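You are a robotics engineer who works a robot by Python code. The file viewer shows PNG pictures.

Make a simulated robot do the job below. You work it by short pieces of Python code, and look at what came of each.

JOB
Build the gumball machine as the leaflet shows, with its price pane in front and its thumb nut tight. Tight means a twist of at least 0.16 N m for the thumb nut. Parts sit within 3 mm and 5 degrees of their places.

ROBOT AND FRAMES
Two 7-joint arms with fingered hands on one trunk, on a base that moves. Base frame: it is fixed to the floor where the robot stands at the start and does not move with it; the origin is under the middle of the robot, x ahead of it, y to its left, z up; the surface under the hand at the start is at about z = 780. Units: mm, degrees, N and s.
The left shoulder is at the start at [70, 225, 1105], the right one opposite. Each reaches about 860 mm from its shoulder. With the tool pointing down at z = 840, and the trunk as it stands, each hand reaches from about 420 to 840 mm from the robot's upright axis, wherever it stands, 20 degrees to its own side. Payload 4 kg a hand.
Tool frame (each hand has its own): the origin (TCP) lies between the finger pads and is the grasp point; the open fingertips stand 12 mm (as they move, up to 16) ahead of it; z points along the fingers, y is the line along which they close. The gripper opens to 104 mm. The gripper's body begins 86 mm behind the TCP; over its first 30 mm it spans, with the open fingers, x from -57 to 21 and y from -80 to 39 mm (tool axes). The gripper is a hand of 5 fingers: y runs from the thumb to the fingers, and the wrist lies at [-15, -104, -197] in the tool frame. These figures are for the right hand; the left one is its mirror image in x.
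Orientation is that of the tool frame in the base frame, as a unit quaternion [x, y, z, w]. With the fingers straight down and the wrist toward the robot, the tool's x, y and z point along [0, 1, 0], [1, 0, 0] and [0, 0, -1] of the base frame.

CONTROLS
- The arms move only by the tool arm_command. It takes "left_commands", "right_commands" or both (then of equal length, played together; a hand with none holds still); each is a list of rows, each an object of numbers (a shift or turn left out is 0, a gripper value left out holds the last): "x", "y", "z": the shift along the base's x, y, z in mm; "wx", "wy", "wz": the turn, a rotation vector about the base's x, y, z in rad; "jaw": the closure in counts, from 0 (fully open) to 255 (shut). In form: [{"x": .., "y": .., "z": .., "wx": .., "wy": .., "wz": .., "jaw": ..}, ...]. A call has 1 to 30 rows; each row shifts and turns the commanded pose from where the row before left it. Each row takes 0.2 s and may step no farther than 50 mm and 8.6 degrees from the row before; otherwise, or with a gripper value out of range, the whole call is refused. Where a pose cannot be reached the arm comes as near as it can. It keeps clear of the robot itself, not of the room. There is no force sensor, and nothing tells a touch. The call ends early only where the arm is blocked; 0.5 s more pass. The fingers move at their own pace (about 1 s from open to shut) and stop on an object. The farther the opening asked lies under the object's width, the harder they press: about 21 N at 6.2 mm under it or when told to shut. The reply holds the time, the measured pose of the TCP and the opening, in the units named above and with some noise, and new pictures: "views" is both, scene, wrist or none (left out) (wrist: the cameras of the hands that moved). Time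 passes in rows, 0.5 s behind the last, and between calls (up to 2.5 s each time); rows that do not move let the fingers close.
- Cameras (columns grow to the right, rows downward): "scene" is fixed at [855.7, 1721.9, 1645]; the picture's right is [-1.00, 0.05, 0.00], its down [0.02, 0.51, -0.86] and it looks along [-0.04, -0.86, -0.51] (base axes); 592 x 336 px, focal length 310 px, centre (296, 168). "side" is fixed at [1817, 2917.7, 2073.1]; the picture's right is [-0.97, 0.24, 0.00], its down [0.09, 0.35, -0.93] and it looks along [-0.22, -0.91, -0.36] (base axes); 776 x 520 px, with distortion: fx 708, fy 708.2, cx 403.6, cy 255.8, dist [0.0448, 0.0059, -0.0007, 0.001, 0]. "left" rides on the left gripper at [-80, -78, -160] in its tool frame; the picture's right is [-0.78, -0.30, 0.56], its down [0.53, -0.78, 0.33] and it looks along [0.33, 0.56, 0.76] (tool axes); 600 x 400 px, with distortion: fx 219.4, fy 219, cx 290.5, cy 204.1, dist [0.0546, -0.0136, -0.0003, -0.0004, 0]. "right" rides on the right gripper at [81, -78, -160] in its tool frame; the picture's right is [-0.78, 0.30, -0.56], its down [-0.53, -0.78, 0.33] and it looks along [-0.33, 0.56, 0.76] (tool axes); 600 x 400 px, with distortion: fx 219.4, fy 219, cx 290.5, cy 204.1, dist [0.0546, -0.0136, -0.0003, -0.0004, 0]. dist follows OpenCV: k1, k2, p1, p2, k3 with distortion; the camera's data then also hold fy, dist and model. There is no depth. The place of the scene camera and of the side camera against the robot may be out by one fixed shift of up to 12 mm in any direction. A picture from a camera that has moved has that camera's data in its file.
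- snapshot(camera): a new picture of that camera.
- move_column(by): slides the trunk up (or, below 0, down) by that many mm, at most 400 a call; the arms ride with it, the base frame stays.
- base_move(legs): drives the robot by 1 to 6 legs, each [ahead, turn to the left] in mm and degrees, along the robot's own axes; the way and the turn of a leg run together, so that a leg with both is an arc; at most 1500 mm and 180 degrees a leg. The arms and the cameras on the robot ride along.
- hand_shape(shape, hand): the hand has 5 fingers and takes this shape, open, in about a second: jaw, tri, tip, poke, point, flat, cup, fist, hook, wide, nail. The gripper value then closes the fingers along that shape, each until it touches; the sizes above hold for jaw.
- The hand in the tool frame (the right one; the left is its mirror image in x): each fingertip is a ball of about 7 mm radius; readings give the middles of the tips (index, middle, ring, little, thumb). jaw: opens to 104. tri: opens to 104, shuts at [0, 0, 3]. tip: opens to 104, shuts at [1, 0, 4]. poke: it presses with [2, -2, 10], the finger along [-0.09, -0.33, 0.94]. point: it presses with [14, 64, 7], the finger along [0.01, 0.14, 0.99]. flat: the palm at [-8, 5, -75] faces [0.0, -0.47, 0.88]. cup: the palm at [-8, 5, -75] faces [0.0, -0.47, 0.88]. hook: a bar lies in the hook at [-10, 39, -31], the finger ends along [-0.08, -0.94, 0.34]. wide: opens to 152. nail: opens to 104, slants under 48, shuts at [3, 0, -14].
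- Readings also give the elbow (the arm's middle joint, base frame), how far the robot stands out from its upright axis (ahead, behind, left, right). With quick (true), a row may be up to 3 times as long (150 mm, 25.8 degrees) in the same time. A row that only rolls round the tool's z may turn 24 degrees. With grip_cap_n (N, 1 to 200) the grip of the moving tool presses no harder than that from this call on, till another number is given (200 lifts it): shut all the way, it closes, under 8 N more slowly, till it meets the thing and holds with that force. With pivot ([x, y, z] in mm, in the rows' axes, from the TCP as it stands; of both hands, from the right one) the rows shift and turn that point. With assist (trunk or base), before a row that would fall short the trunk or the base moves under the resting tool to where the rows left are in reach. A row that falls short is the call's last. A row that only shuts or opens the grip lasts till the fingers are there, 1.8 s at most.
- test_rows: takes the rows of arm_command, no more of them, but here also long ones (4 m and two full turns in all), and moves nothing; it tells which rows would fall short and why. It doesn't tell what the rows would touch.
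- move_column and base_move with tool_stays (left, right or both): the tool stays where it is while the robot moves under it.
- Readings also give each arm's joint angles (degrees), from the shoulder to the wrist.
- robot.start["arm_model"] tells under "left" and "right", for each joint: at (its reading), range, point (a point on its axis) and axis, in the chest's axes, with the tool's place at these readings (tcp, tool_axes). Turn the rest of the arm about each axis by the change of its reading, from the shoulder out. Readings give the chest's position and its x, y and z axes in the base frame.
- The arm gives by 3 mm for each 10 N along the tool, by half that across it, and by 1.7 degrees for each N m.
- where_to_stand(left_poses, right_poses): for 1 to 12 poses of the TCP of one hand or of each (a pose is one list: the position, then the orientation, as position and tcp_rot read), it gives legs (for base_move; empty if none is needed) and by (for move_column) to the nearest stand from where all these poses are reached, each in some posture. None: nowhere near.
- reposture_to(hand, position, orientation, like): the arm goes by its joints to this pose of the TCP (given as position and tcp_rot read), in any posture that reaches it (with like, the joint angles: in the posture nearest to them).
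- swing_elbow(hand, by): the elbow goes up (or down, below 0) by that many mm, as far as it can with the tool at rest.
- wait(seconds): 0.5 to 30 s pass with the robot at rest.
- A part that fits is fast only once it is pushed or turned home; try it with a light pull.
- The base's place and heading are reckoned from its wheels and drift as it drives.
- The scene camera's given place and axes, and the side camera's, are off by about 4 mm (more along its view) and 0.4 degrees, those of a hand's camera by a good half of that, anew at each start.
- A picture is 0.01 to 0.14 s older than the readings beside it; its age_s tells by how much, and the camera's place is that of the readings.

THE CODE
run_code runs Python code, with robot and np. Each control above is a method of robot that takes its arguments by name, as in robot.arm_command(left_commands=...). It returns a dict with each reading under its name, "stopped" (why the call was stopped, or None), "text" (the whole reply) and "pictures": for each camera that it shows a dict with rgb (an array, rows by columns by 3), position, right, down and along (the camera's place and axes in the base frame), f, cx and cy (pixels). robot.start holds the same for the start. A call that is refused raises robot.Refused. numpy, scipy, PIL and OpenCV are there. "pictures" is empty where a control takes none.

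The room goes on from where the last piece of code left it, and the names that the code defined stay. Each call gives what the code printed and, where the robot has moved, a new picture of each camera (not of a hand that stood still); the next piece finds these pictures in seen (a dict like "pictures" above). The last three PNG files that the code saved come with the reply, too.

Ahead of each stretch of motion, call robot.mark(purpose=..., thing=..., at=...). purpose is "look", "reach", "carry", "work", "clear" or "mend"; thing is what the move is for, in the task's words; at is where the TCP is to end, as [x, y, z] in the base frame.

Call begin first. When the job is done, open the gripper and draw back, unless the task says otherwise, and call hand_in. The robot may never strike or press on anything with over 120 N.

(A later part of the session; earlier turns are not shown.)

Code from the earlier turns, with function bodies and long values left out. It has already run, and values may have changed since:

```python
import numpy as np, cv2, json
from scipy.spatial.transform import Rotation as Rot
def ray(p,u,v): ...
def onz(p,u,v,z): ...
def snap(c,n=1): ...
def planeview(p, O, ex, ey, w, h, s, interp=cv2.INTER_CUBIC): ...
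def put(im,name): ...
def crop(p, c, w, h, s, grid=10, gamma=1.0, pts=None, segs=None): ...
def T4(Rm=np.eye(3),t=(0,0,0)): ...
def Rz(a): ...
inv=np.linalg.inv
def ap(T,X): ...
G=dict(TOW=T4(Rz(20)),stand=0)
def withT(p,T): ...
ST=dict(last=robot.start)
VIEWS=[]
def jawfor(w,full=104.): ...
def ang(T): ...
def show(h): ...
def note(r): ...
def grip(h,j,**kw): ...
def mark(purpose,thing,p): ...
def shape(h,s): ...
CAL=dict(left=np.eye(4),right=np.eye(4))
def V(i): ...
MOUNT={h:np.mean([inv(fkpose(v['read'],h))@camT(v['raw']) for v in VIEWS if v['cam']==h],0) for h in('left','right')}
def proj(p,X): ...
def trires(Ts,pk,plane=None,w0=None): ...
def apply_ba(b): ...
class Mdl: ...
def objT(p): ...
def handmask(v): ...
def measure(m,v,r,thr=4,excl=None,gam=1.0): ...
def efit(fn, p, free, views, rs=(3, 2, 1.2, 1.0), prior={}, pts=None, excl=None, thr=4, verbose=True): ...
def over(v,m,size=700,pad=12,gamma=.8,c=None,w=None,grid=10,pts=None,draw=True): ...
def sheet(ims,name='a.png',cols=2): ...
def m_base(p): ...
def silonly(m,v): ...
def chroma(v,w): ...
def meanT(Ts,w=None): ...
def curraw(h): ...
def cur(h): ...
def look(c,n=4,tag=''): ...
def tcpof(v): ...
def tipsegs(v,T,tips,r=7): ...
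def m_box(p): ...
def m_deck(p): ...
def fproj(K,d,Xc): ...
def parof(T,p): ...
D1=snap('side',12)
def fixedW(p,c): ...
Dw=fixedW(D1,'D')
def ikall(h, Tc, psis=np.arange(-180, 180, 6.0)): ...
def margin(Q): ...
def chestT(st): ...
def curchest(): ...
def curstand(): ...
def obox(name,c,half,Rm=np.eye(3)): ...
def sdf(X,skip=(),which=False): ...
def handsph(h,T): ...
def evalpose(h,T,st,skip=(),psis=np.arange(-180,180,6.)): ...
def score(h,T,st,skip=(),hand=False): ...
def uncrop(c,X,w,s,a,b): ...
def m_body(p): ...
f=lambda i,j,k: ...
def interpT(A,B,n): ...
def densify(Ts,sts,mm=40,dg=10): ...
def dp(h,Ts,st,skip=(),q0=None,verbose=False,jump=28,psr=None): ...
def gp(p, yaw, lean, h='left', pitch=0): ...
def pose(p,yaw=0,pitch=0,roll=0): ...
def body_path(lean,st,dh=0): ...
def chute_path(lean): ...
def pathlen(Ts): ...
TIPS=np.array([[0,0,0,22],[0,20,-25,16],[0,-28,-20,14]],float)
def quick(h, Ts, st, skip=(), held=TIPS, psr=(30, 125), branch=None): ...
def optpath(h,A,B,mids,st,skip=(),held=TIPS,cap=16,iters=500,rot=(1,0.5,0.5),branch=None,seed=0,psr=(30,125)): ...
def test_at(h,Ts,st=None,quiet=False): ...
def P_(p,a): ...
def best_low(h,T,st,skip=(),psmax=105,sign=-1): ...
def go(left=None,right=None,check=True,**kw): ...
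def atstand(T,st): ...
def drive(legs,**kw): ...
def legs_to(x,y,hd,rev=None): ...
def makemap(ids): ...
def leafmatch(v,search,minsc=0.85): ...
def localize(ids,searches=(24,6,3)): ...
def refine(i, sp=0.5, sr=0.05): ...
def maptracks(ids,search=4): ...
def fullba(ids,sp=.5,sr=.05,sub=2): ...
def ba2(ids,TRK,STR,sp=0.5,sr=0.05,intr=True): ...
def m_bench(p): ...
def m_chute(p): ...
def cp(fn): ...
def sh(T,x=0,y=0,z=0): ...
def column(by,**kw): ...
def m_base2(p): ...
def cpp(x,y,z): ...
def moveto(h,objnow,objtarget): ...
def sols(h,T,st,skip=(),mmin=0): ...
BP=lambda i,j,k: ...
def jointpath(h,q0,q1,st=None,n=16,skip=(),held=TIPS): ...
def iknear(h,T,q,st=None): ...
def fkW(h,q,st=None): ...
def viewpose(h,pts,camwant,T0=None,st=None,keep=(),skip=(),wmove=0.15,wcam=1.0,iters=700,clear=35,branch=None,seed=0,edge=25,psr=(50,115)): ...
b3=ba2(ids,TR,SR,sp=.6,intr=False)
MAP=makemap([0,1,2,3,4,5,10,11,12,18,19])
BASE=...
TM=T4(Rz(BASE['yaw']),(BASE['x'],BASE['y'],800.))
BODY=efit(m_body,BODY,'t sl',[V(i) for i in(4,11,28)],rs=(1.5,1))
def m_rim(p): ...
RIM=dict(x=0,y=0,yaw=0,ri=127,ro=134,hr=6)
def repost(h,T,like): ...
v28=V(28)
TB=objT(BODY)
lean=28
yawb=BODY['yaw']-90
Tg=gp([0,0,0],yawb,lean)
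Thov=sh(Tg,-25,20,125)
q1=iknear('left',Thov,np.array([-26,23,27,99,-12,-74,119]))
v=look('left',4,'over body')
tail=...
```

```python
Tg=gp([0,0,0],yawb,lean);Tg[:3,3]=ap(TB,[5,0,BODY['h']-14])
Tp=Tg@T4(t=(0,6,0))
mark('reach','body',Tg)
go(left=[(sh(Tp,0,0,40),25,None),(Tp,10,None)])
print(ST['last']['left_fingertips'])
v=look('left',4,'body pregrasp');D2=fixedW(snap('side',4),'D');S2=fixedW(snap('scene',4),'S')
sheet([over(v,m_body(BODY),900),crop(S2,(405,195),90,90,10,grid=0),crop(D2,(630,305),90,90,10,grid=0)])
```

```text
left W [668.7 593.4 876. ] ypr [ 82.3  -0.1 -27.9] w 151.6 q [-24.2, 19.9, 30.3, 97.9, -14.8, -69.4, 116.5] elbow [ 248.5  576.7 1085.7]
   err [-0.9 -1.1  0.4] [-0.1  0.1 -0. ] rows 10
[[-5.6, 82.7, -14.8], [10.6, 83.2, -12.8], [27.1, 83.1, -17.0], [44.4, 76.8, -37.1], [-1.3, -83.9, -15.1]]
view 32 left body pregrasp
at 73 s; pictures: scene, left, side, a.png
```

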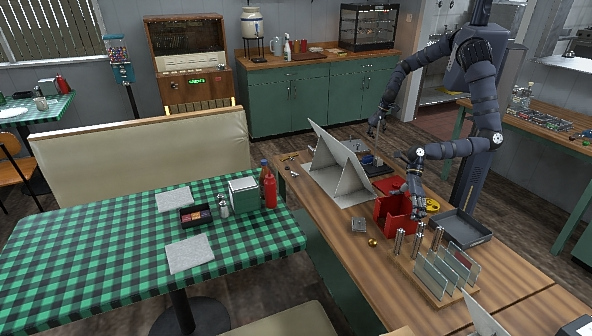

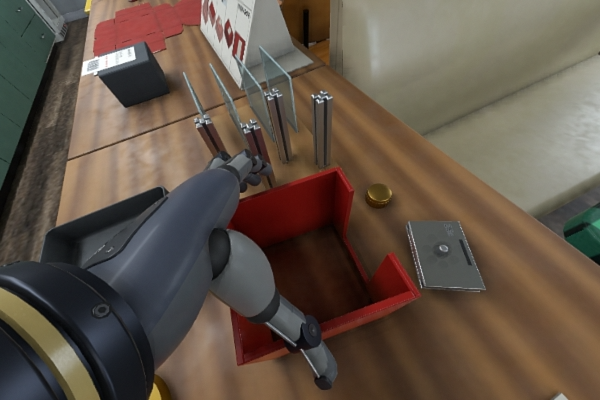

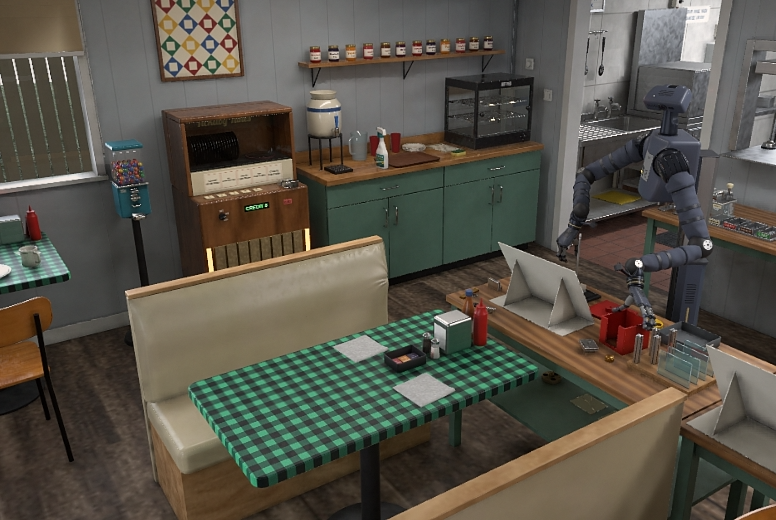

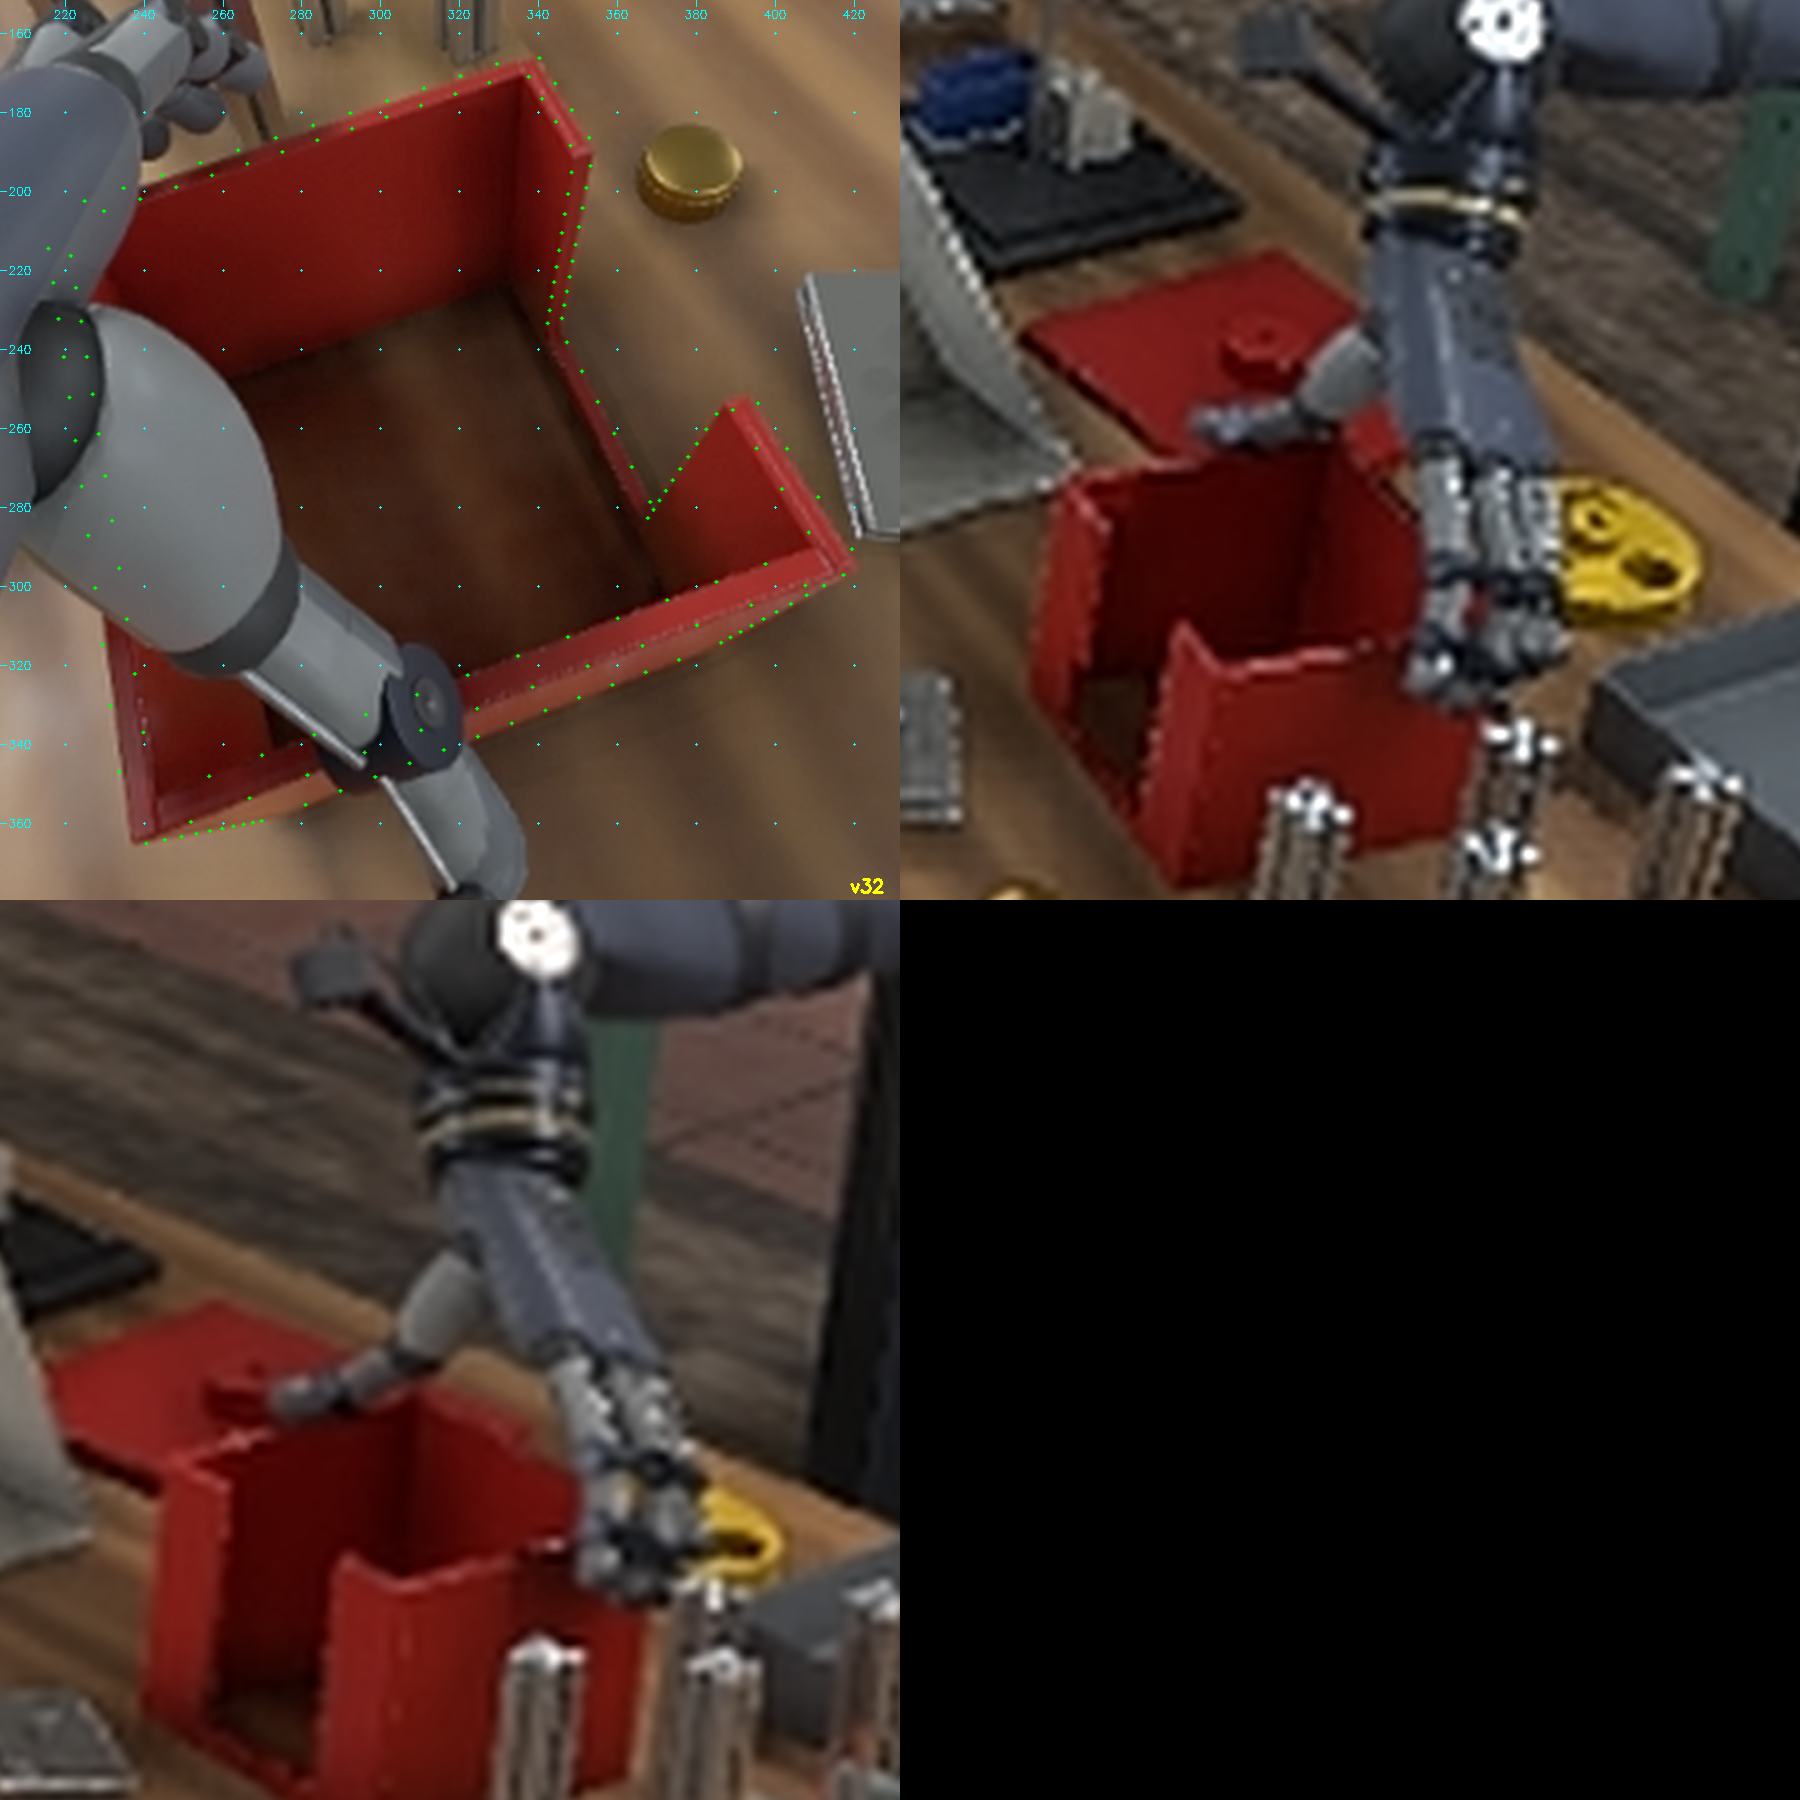

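```python
go(left=[(cur('left')@T4(t=(0,-4,0)),2,jawfor(134,152))],smooth=2)
print(ST['last']['left_fingertips'])
grip('left',255)
v=look('left',4,'body gripped');D2=fixedW(snap('side',4),'D');S2=fixedW(snap('scene',4),'S')
print(ap(inv(TB)@tcpof(v),ST['last']['left_fingertips']))
sheet([over(v,m_body(BODY),900),crop(D2,(630,305),90,90,10,grid=0)])
```

```text
left W [666.6 591.  878.8] ypr [ 82.3   0.2 -27.7] w 145.3 q [-24.0, 19.7, 30.1, 98.3, -15.2, -70.2, 116.4] elbow [ 248.5  572.4 1082. ]
   err [-1.6  1.6  2.9] [0.3 0.2 0.1] rows 3
[[-6.1, 76.9, -9.9], [10.8, 79.0, -10.1], [27.4, 74.2, -9.9], [44.1, 72.7, -32.1], [-0.9, -79.2, -11.3]]
left W [666.9 590.6 878.7] ypr [ 82.2   0.1 -27.7] w 141.3 q [-24.0, 19.7, 30.1, 98.3, -15.2, -70.1, 116.4] elbow [ 248.5  572.4 1082. ]
   tips [[-6.3, 74.2, -8.2], [11.3, 76.4, -9.4], [26.3, 73.3, -8.0], [44.1, 72.7, -32.1], [-1.0, -76.5, -9.2]]
view 33 left body gripped
[[  5.5 -75.9 108.8]
 [ 21.6 -78.1 101.7]
 [ 34.2 -75.1  93.4]
 [ 61.2 -74.4 106.5]
 [ 10.6  74.8 106.9]]
at 75 s; pictures: scene, left, side, a.png
```

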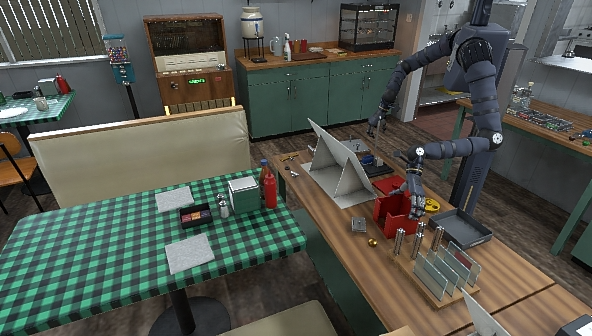

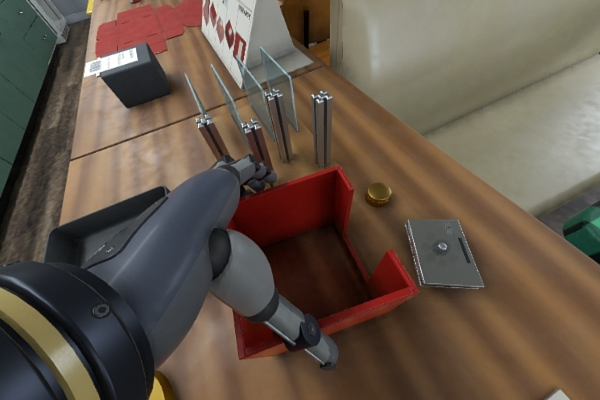

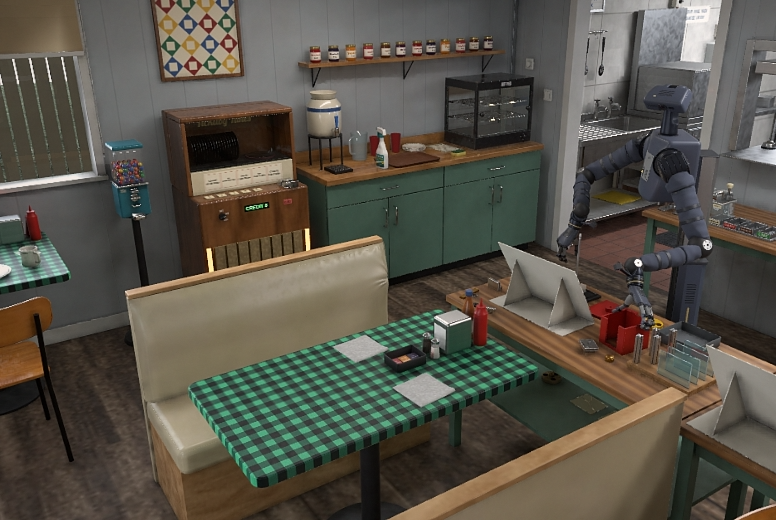

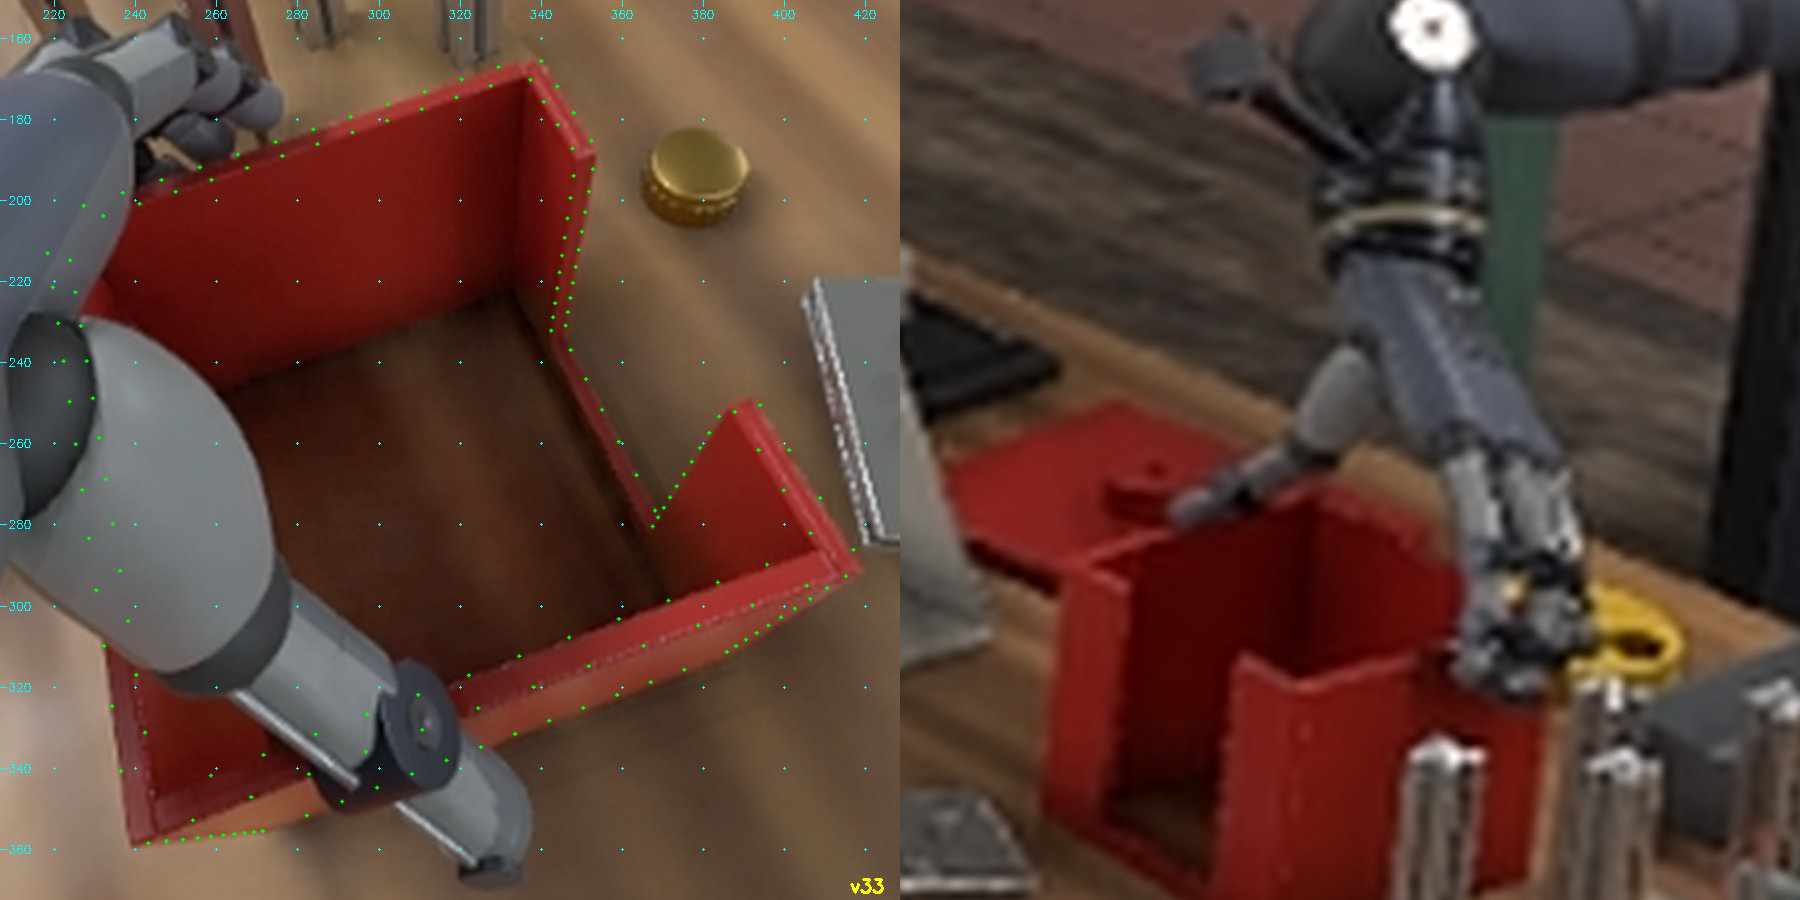

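```python
def toolcam(i):
    h=VIEWS[i]['cam'];q=withT(V(i),MOUNT[h]@CAL[h]);return q
def onplane(p,u,v,n,d):
    o,r=ray(p,u,v);n=np.array(n,float);return o+r*(d-o@n)/(r@n)
ims=[]
for i in(16,0):
    c=toolcam(i);im=planeview(c,[-12,-90,-130],[0,1,0],[0,0,1],180,160,5).copy()
    for y in range(-80,90,20):
        cv2.putText(im,str(y),((y+90)*5-10,12),0,.45,(0,255,255),1)
        for z in range(-120,30,20): cv2.drawMarker(im,((y+90)*5,(z+130)*5),(0,255,255),cv2.MARKER_CROSS,7,1);cv2.putText(im,str(z),(2,(z+130)*5+4),0,.45,(0,255,255),1)
    for t in VIEWS[i]['tips'][[0,4]]: cv2.circle(im,(int((t[1]+90)*5),int((t[2]+130)*5)),35,(0,255,0),1)
    ims.append((255*(im/255.)**.7).astype(np.uint8))
sheet(ims)
D3=Dw;print(cur('right')[:3,3])
sheet([crop(fixedW(D1,'D'),proj(D2,[513,103,930])[0],70,70,12,grid=0),crop(D2,proj(D2,cur('right')[:3,3]+[0,0,70])[0],70,70,12,grid=0)],'b.png')
```

```text
[363.4  10.7 887.8]
at 75 s; pictures: a.png, b.png
```

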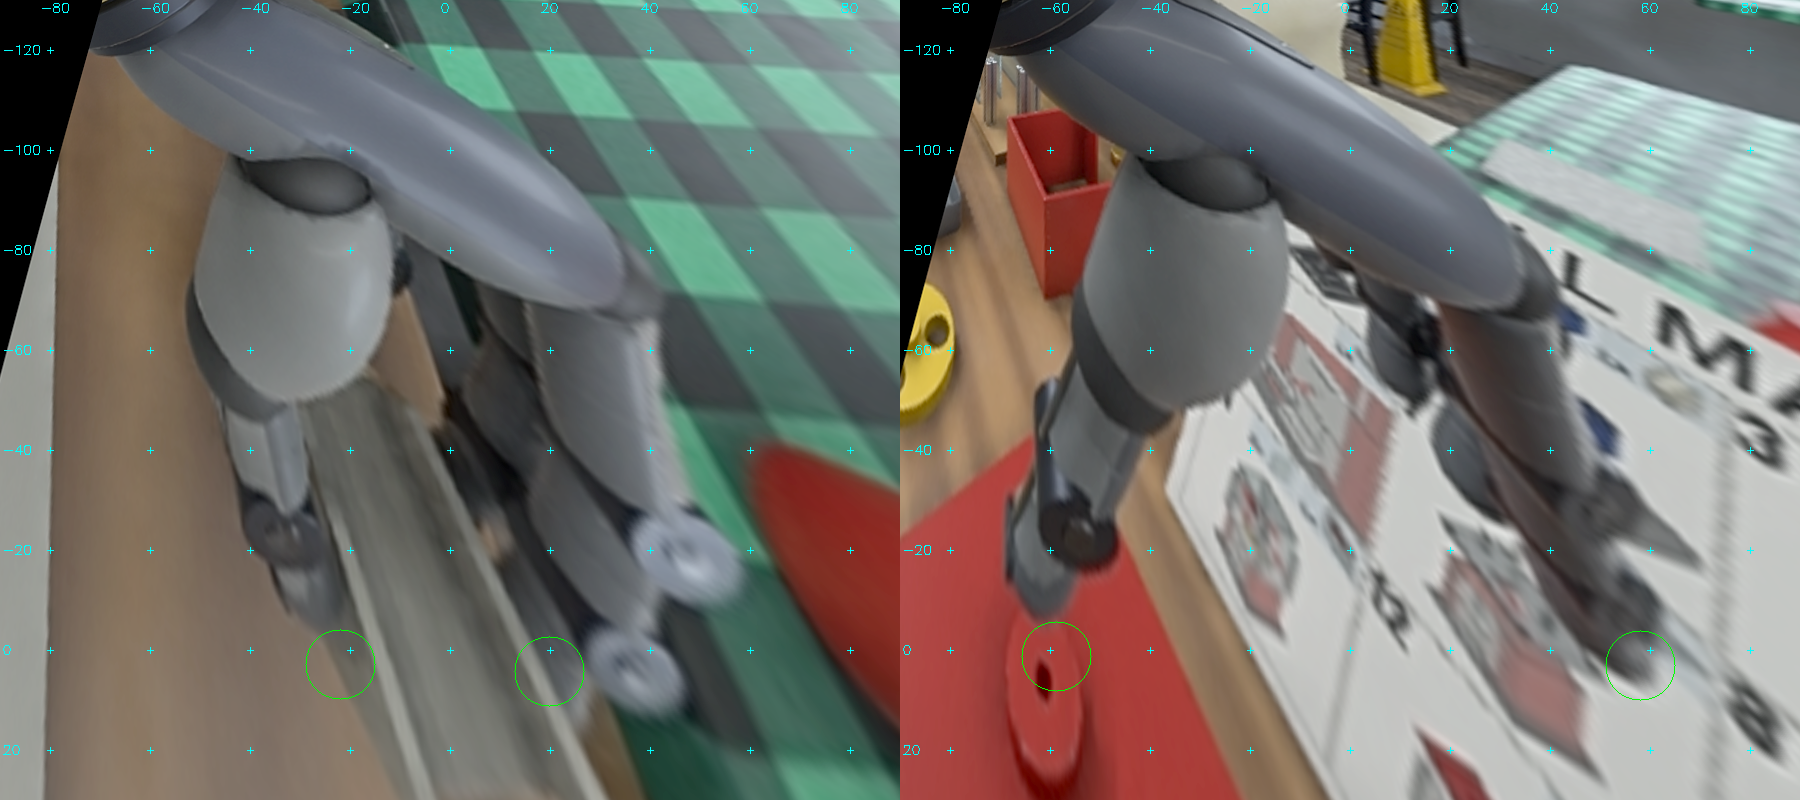

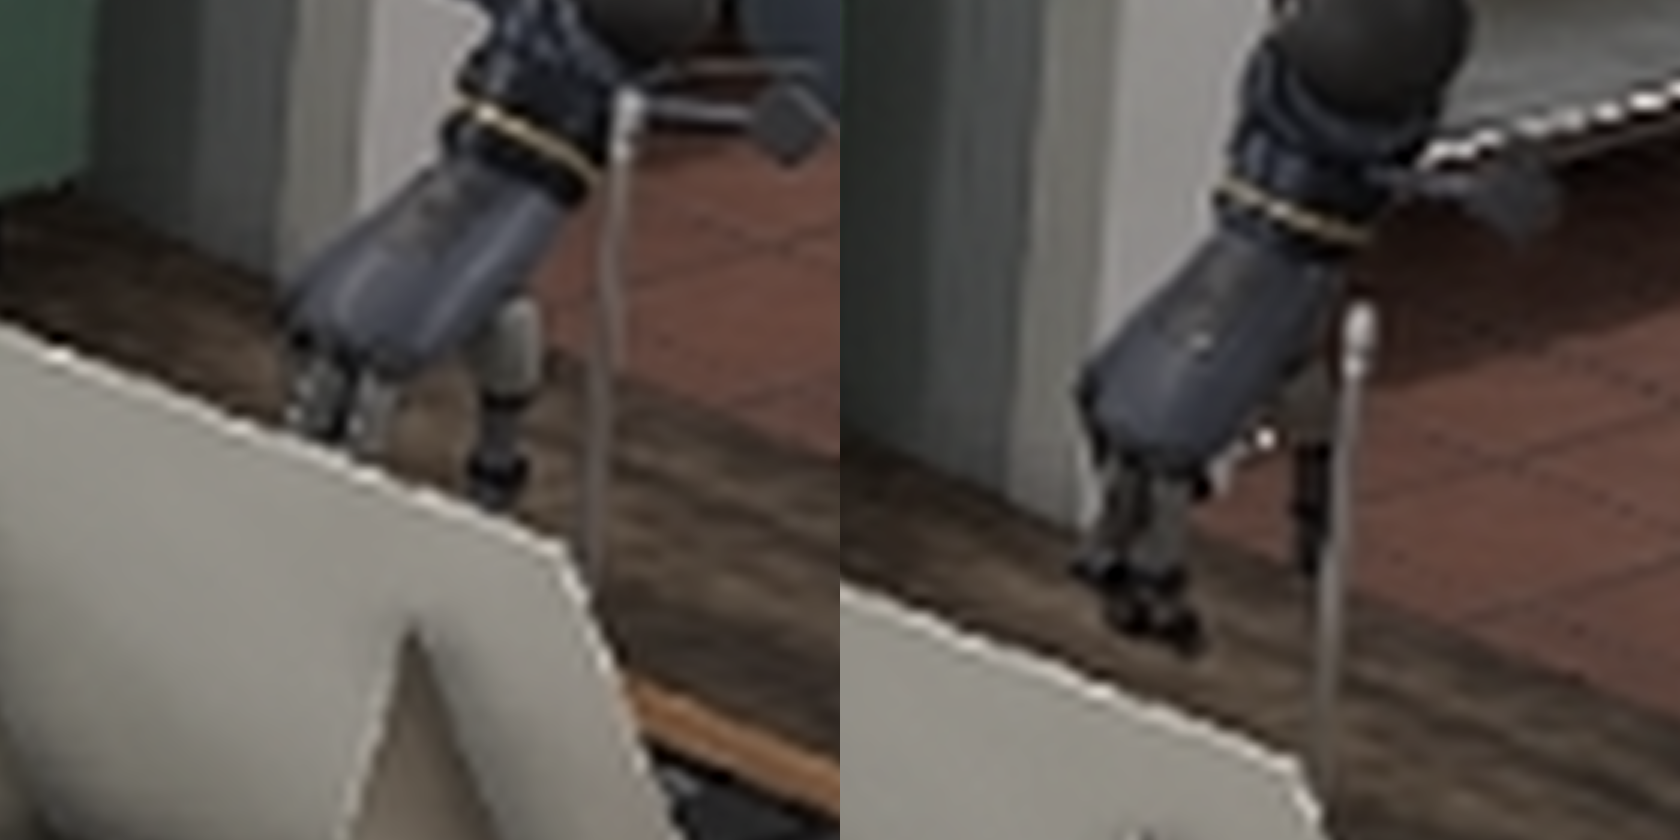

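```python
def about(c,deg): return T4(t=c)@T4(Rz(deg))@T4(t=-np.array(c,float))
T=cur('left');c=[BODY['x'],BODY['y'],0]
w=[(T4(t=(-8*k/6,0,1.0))@about(c,-82.3*k/6)@T,20,None,5.5) for k in range(1,7)]
print(quick('left',[T]+[x[0] for x in w],curstand(),('body',),TIPS[:1]).round())
mark('work','body',w[-1][0])
go(left=w)
print(ST['last']['left_fingertips'])
v=refine(look('left',4,'body turned')['id'])
BODY2=dict(BODY,x=BODY['x']-8,yaw=90)
sheet([over(v,m_body(BODY2),900)],cols=1)
```

```text
[40. 38. 36. 36. 35. 35. 35. 32. 29. 27. 26. 26. 26.]
left W [669.6 594.4 879.2] ypr [  0.5  -0.1 -27.9] w 130.2 q [-60.0, 67.5, 9.4, 74.1, 22.3, 17.1, 94.3] elbow [ 377.2  705.8 1292.1]
   err [ 2.  -0.7 -0.5] [-0.1  0.2  0.5] rows 17
[[-5.7, 72.9, -7.3], [11.1, 70.7, -4.1], [28.2, 66.6, -5.3], [43.5, 68.4, -28.2], [-2.1, -72.2, -4.6]]
view 34 left body turned
view 34 n 81 fix [0.03, -0.1, -0.25, 0.01, 0.0, 0.04]
at 79 s; pictures: scene, left, side, a.png
```

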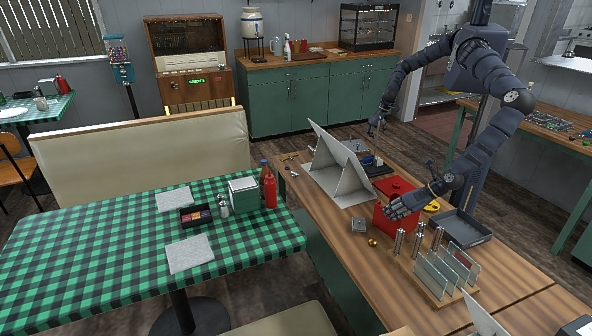

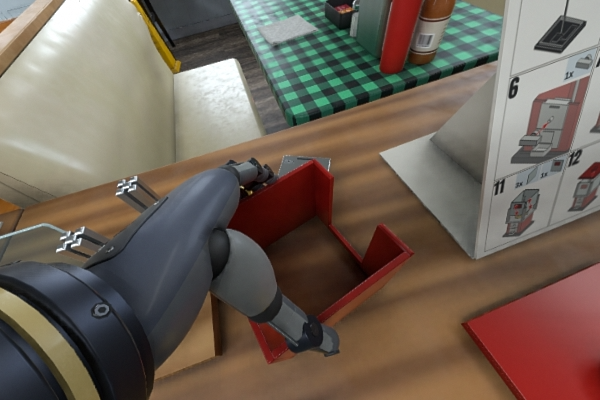

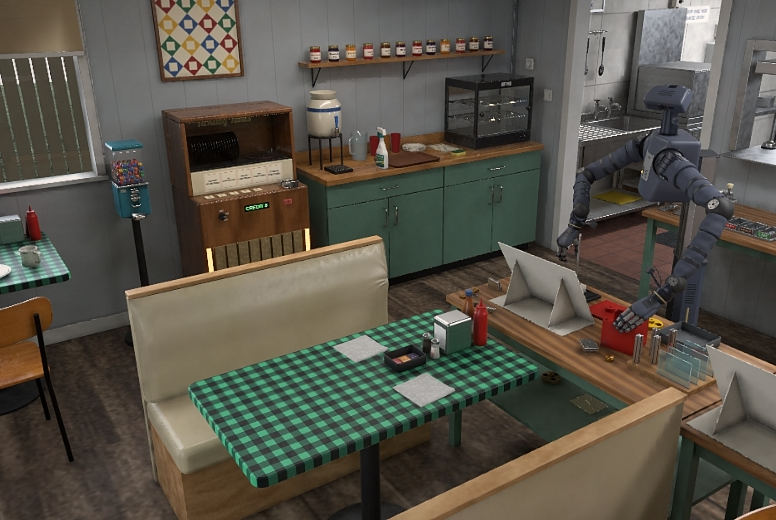

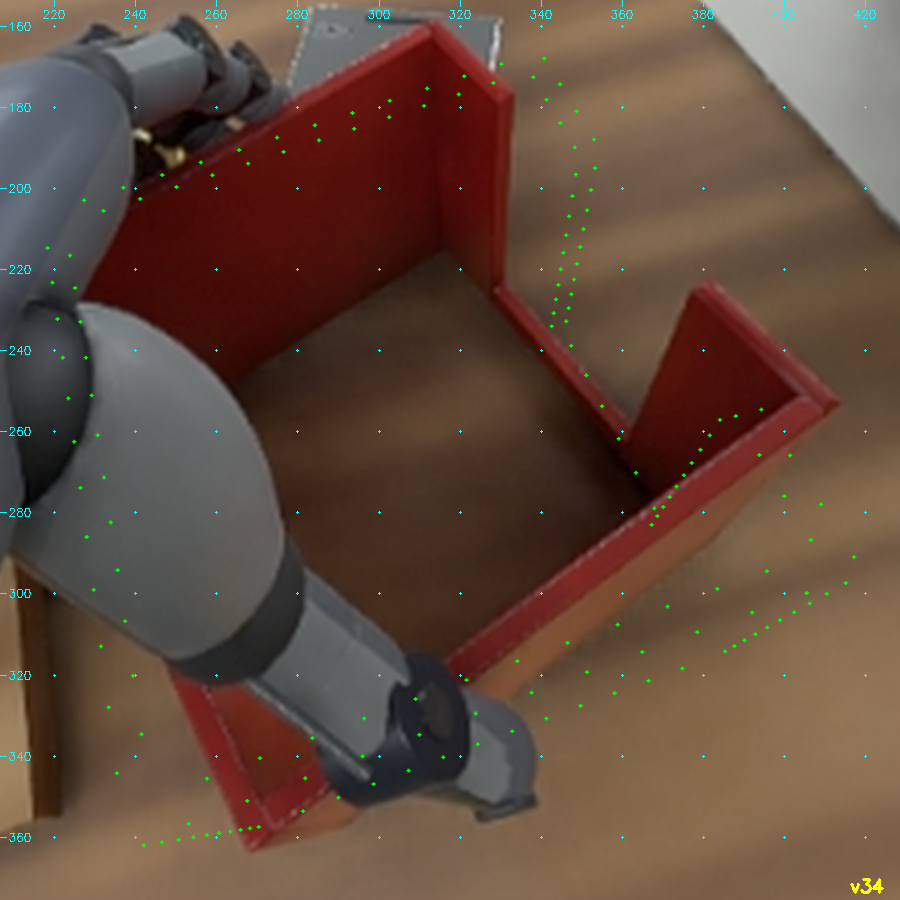

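```python
YP=lambda i,j,k:cp(lambda p:[i*p['a']/2,j*p['a']/2,k*p['h']])
pts=[(v,YP(-1,-1,1),(312.5,158.5),1),(v,YP(-1,1,1),(413.5,253),1),(v,YP(1,1,1),(268,364),1),(v,cp(lambda p:[-p['a']/2,-31,p['h']]),(333.5,177),1),(v,cp(lambda p:[-p['a']/2,31,p['h']]),(381,223),1)]
BODY2=efit(m_body,dict(BODY2,rx=0,ry=0),'x y yaw',[],rs=(0,),pts=pts,verbose=False)
BODY2=efit(m_body,BODY2,'x y z yaw rx ry t s',[v],rs=(2.5,1.5,1),prior=dict(rx=2,ry=2,z=2))
TB=objT(dict(BODY2,rx=0,ry=0,z=780.2))
obox('body',TB[:3,3]+[0,0,55],(63,63,56),TB[:3,:3])
yawb=BODY2['yaw']-90;th=15;dep=60
Tg=pose([0,0,0],yawb,th);Tg[:3,3]=ap(TB,[-8,62.7-2.4,BODY['h']-dep])-Tg[:3,:3]@[0,0,3.5];print(Tg[:3,3],ang(Tg))
HB=inv(Tg)@TB;Tplace=TM@inv(HB);print(Tplace[:3,3],ang(Tplace))
for zc in(1370,):
    for nm,T in(('pick',Tg),('high',sh(Tplace,z=290)),('place',Tplace)):
        print(nm);sols('left',T,(*curstand()[:3],zc),('body','rod','chute'))
hp,hr=handsph('left',Tg);d,ks=sdf(hp,('body',),which=True);print([(i,ks[(d[:,i]).argmin()],round(d[:,i].min()-hr[i])) for i in range(len(hr)) if d[:,i].min()-hr[i]<50])
sheet([over(v,m_body(BODY2),900)],cols=1)
```

```text
x=673.42(0.14) y=588.26(0.20) z=779.87(0.24) yaw=104.98(0.06) rx=-0.05(0.09) ry=-0.09(0.15) t=4.96(0.10) s=62.18(0.18)
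   n/medres: [(34, 112, 0.19)]
[616.4 564.7 832.9] [15. 15.  0.]
[486.1 235.1 852.7] [-90.2  15.    0. ]
pick
  ps -24..-24 best -24 s=3 [14, -16, 92, 98, 28, -44, -56] hand 68
  ps 18..144 best 54 s=31 [-35, 12, 33, 98, -11, -31, 50] hand 68
  ps 144..144 best 144 s=6 [150, 106, 141, 98, -24, -60, 145] hand 68
  ps -24..-24 best -24 s=3 [14, -16, 92, 98, -152, 44, 124] hand 68
  ps 66..144 best 108 s=12 [-48, 49, 2, 98, 152, 47, -66] hand 68
  ps 144..144 best 144 s=6 [150, 106, 141, 98, 156, 60, -35] hand 68
high
  ps 6..90 best 12 s=4 [2, 15, 31, 140, 70, -109, -30] hand 276
  ps 84..120 best 84 s=4 [132, 107, -142, 140, 89, -41, -18] hand 276
  ps 132..132 best 132 s=4 [-7, 120, -26, 140, -118, -6, -159] hand 276
  ps 6..90 best 12 s=4 [2, 15, 31, 140, -110, 109, 150] hand 276
  ps 84..120 best 84 s=4 [132, 107, -142, 140, -91, 41, 162] hand 276
  ps 126..126 best 126 s=4 [-2, 115, -28, 140, -8, 3, 89] hand 276
  ps 132..144 best 132 s=4 [-7, 120, -26, 140, 62, 6, 21] hand 276
place
  ps 6..108 best 48 s=41 [-23, 26, 3, 103, 75, -51, -70] hand 58
  ps 114..114 best 114 s=1 [19, 68, -76, 103, -144, -5, -171] hand 58
  ps 120..144 best 132 s=21 [53, 66, -120, 103, -96, -18, 151] hand 58
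  ps 6..108 best 48 s=41 [-23, 26, 3, 103, -105, 51, 110] hand 58
  ps 114..144 best 114 s=41 [19, 68, -76, 103, 36, 5, 9] hand 58
[]
at 79 s; pictures: a.png
```

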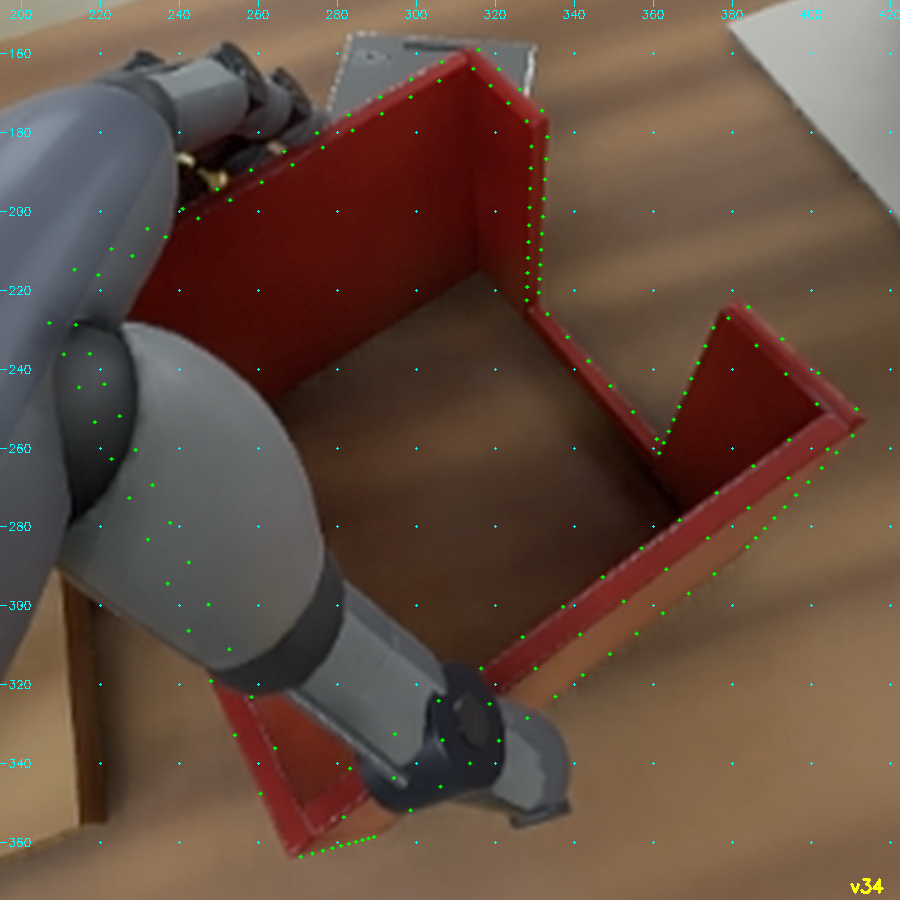

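```python
T=cur('left');mark('reach','body',Tg)
grip('left',0)
Ta=pose(Tg[:3,3]+[20,5,100],10,8,-8)
go(left=[(sh(T,0,0,30),14,None),(Ta,25,None)])
shape('left','jaw')
go(left=[(sh(Tg,0,0,78),14,jawfor(42)),(sh(Tg,0,0,12),16,None)])
v=refine(look('left',4,'wall pregrasp')['id'])
print(ap(inv(TB)@tcpof(v),ST['last']['left_fingertips']))
HB=inv(Tg)@TB;Tplace=TM@inv(HB)
carry=[sh(Tg,0,0,130),pose([600,480,1120],-20,15),pose([530,330,1150],-65,15),sh(Tplace,z=295),sh(Tplace,z=100),Tplace]
st=curstand();test_at('left',[Tg]+carry,[st]+[(*st[:3],1440)]*6)
sheet([over(v,m_body(BODY2),900)],cols=1)
```

```text
left W [669.8 593.  877.4] ypr [  0.2  -0.2 -28. ] w 151.8 q [-59.5, 67.6, 8.8, 73.9, 22.1, 17.5, 94.3] elbow [ 378.7  705.6 1292.3]
   tips [[-5.5, 83.2, -15.4], [10.7, 82.5, -13.4], [27.3, 82.8, -17.0], [44.8, 75.9, -34.9], [0.7, -84.4, -16.2]]
left W [635.  570.5 932.7] ypr [ 9.6  8.2 -7.9] w 151.8 q [-40.9, 105.0, -44.4, 109.9, 149.7, 50.8, 0.6] elbow [ 504.9  620.5 1418.4]
   err [-1.4  0.8 -0.2] [ 0.2 -0.1 -0.3] rows 8
left jaw 97.2 [[-5.8, 59.6, 2.0], [11.5, 63.7, 1.8], [28.1, 63.9, -0.8], [43.5, 60.2, -20.5], [-1.2, -59.7, 0.9]]
left W [616.8 565.2 845.9] ypr [15.  14.8  0. ] w 39.2 q [-35.1, 75.2, -34.0, 100.7, 156.5, 59.7, -35.5] elbow [ 424.5  677.4 1285.5]
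   err [0.4 0.5 1. ] [-0.   0.2  0.1] rows 9
view 35 left wall pregrasp
view 35 few leaflet points 3
[[-14.3  33.4  69.2]
 [  4.1  32.2  69.3]
 [ 20.   32.5  72.7]
 [ 35.6  33.9  85.5]
 [ -7.2  87.5  55.9]]
left left hand would fall short: row 6, 7 (row 6: joint 1 at its end (1 is at the shoulder); short by 99.0 mm and 0.0 degrees; another posture of the arm reaches the last pose; with assist the robot looks for a place from which the rows are in reach)
at 87 s; pictures: scene, left, side, a.png
```

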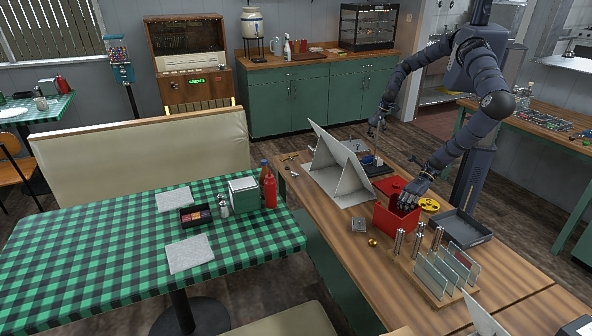

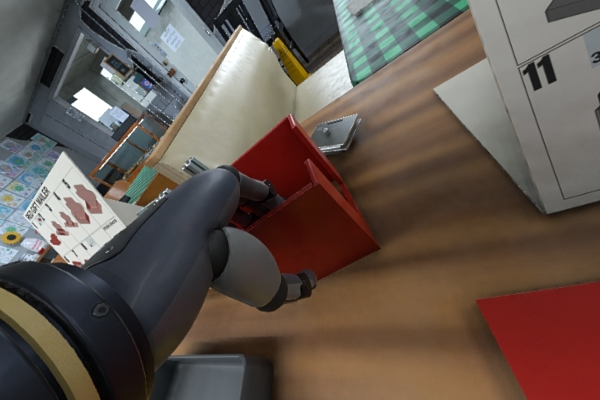

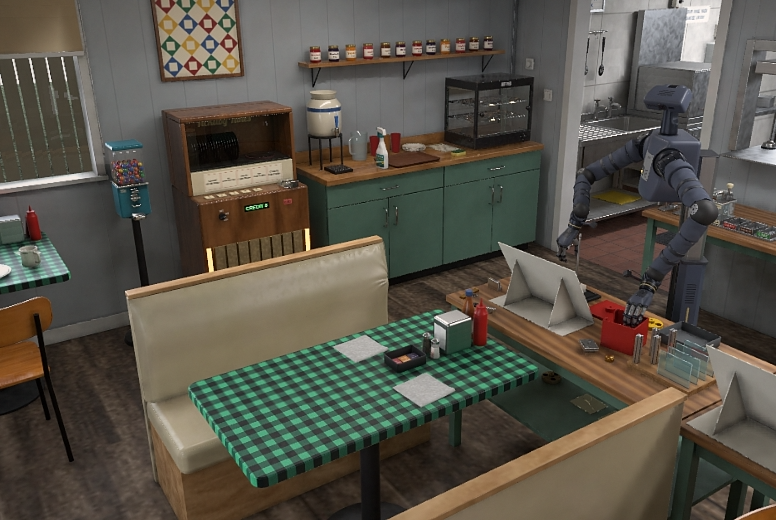

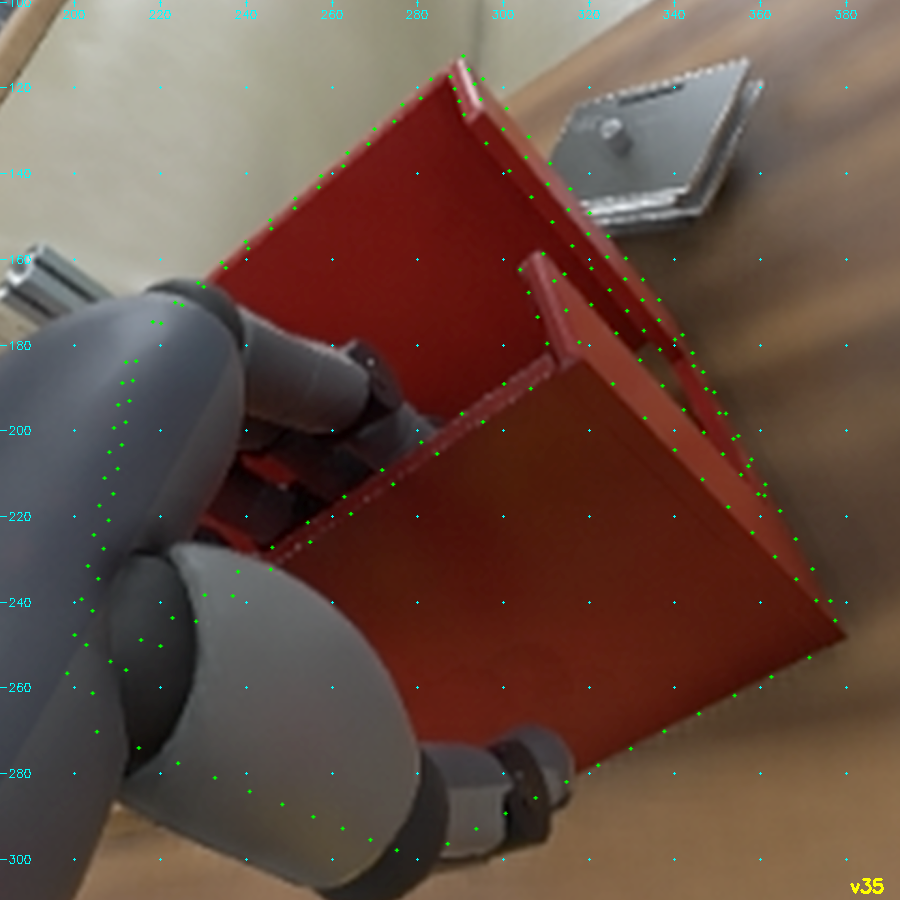

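```python
for zc in(1440,1380,1300,1200):
  for nm,mid in(('a',[pose([600,480,1120],-20,15),pose([530,330,1150],-65,15)]),('b',[pose([690,480,1130],-10,15),pose([600,300,1150],-60,15)]),('c',[pose([650,520,1050],-40,15),pose([590,380,1100],-80,15),pose([540,310,1145],-90,15)])):
    carry=[sh(Tg,0,0,90)]+mid+[sh(Tplace,z=285),sh(Tplace,z=100),Tplace]
    print(zc,nm,end=' ');test_at('left',[Tg]+carry,[st]+[(*st[:3],zc)]*len(carry))
```

```text
1440 a left left hand would fall short: row 6, 7 (row 6: joint 1 at its end (1 is at the shoulder); short by 97.0 mm and 0.0 degrees; another posture of the arm reaches the last pose; with assist the robot looks for a place from which the rows are in reach)
1440 b left left hand would fall short: row 6, 7 (row 6: joint 1 at its end (1 is at the shoulder); short by 98.0 mm and 0.0 degrees; another posture of the arm reaches the last pose; with assist the robot looks for a place from which the rows are in reach)
1440 c left every row is in reach
1380 a left every row is in reach
1380 b left left hand would fall short: row 6, 7 (row 6: joint 1 at its end (1 is at the shoulder); short by 39.0 mm and 0.0 degrees; another posture of the arm reaches the last pose; with assist the robot looks for a place from which the rows are in reach)
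1380 c left every row is in reach
1300 a left left hand would fall short: row 4 (row 4: joint 4 at its end (1 is at the shoulder); short by 95.0 mm and 25.0 degrees; another posture of the arm reaches the last pose; with assist the robot looks for a place from which the rows are in reach)
1300 b left every row is in reach
1300 c left every row is in reach
1200 a left left hand would fall short: row 2, 3, 4, 5, 6, 7 (row 2: joint 5 at its end (1 is at the shoulder); short by 88.0 mm and 1.0 degrees; another posture of the arm reaches the last pose; with assist the robot looks for a place from which the rows are in reach)
1200 b left left hand would fall short: row 2, 3, 4 (row 2: joint 5 at its end (1 is at the shoulder); short by 88.0 mm and 1.0 degrees; another posture of the arm reaches the last pose; with assist the robot looks for a place from which the rows are in reach)
1200 c left left hand would fall short: row 2 (row 2: joint 5 at its end (1 is at the shoulder); short by 88.0 mm and 1.0 degrees; another posture of the arm reaches the last pose; with assist the robot looks for a place from which the rows are in reach)
at 87 s; pictures: scene, side
```

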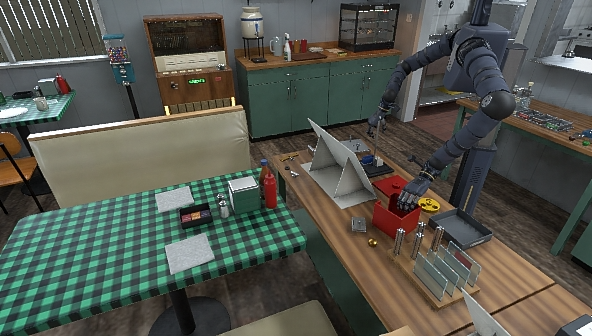

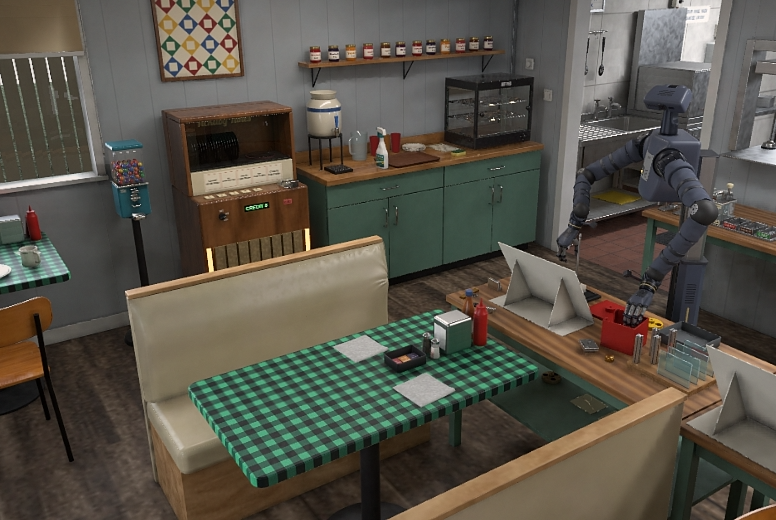

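```python
import inspect
vl=look('left',4,'straddle again'); Dn=fixedW(snap('side',4),'D'); Sn=fixedW(snap('scene',4),'S')
print(vl['id'])
put(cv2.resize(vl['rgb'],None,fx=2,fy=2,interpolation=cv2.INTER_CUBIC),'a.png')
put(cv2.resize(Sn['rgb'],None,fx=2,fy=2,interpolation=cv2.INTER_CUBIC),'b.png')
put(over(vl,m_body(BODY2),size=900),'c.png')
show('left');show('right')
```

```text
view 36 left straddle again
36
left W [616.8 565.2 845.9] ypr [15.  14.8  0. ] w 39.2 q [-35.1, 75.2, -34.0, 100.7, 156.5, 59.7, -35.5] elbow [ 424.5  677.4 1285.5]
right W [364.4  11.  887. ] ypr [ -6.3 -17.8  -4.1] w 50.1 q [53.8, 21.7, -96.0, 98.6, -145.3, 68.7, -126.0] elbow [  95.6 -180.1 1186.1]
at 87 s; pictures: a.png, b.png, c.png
```

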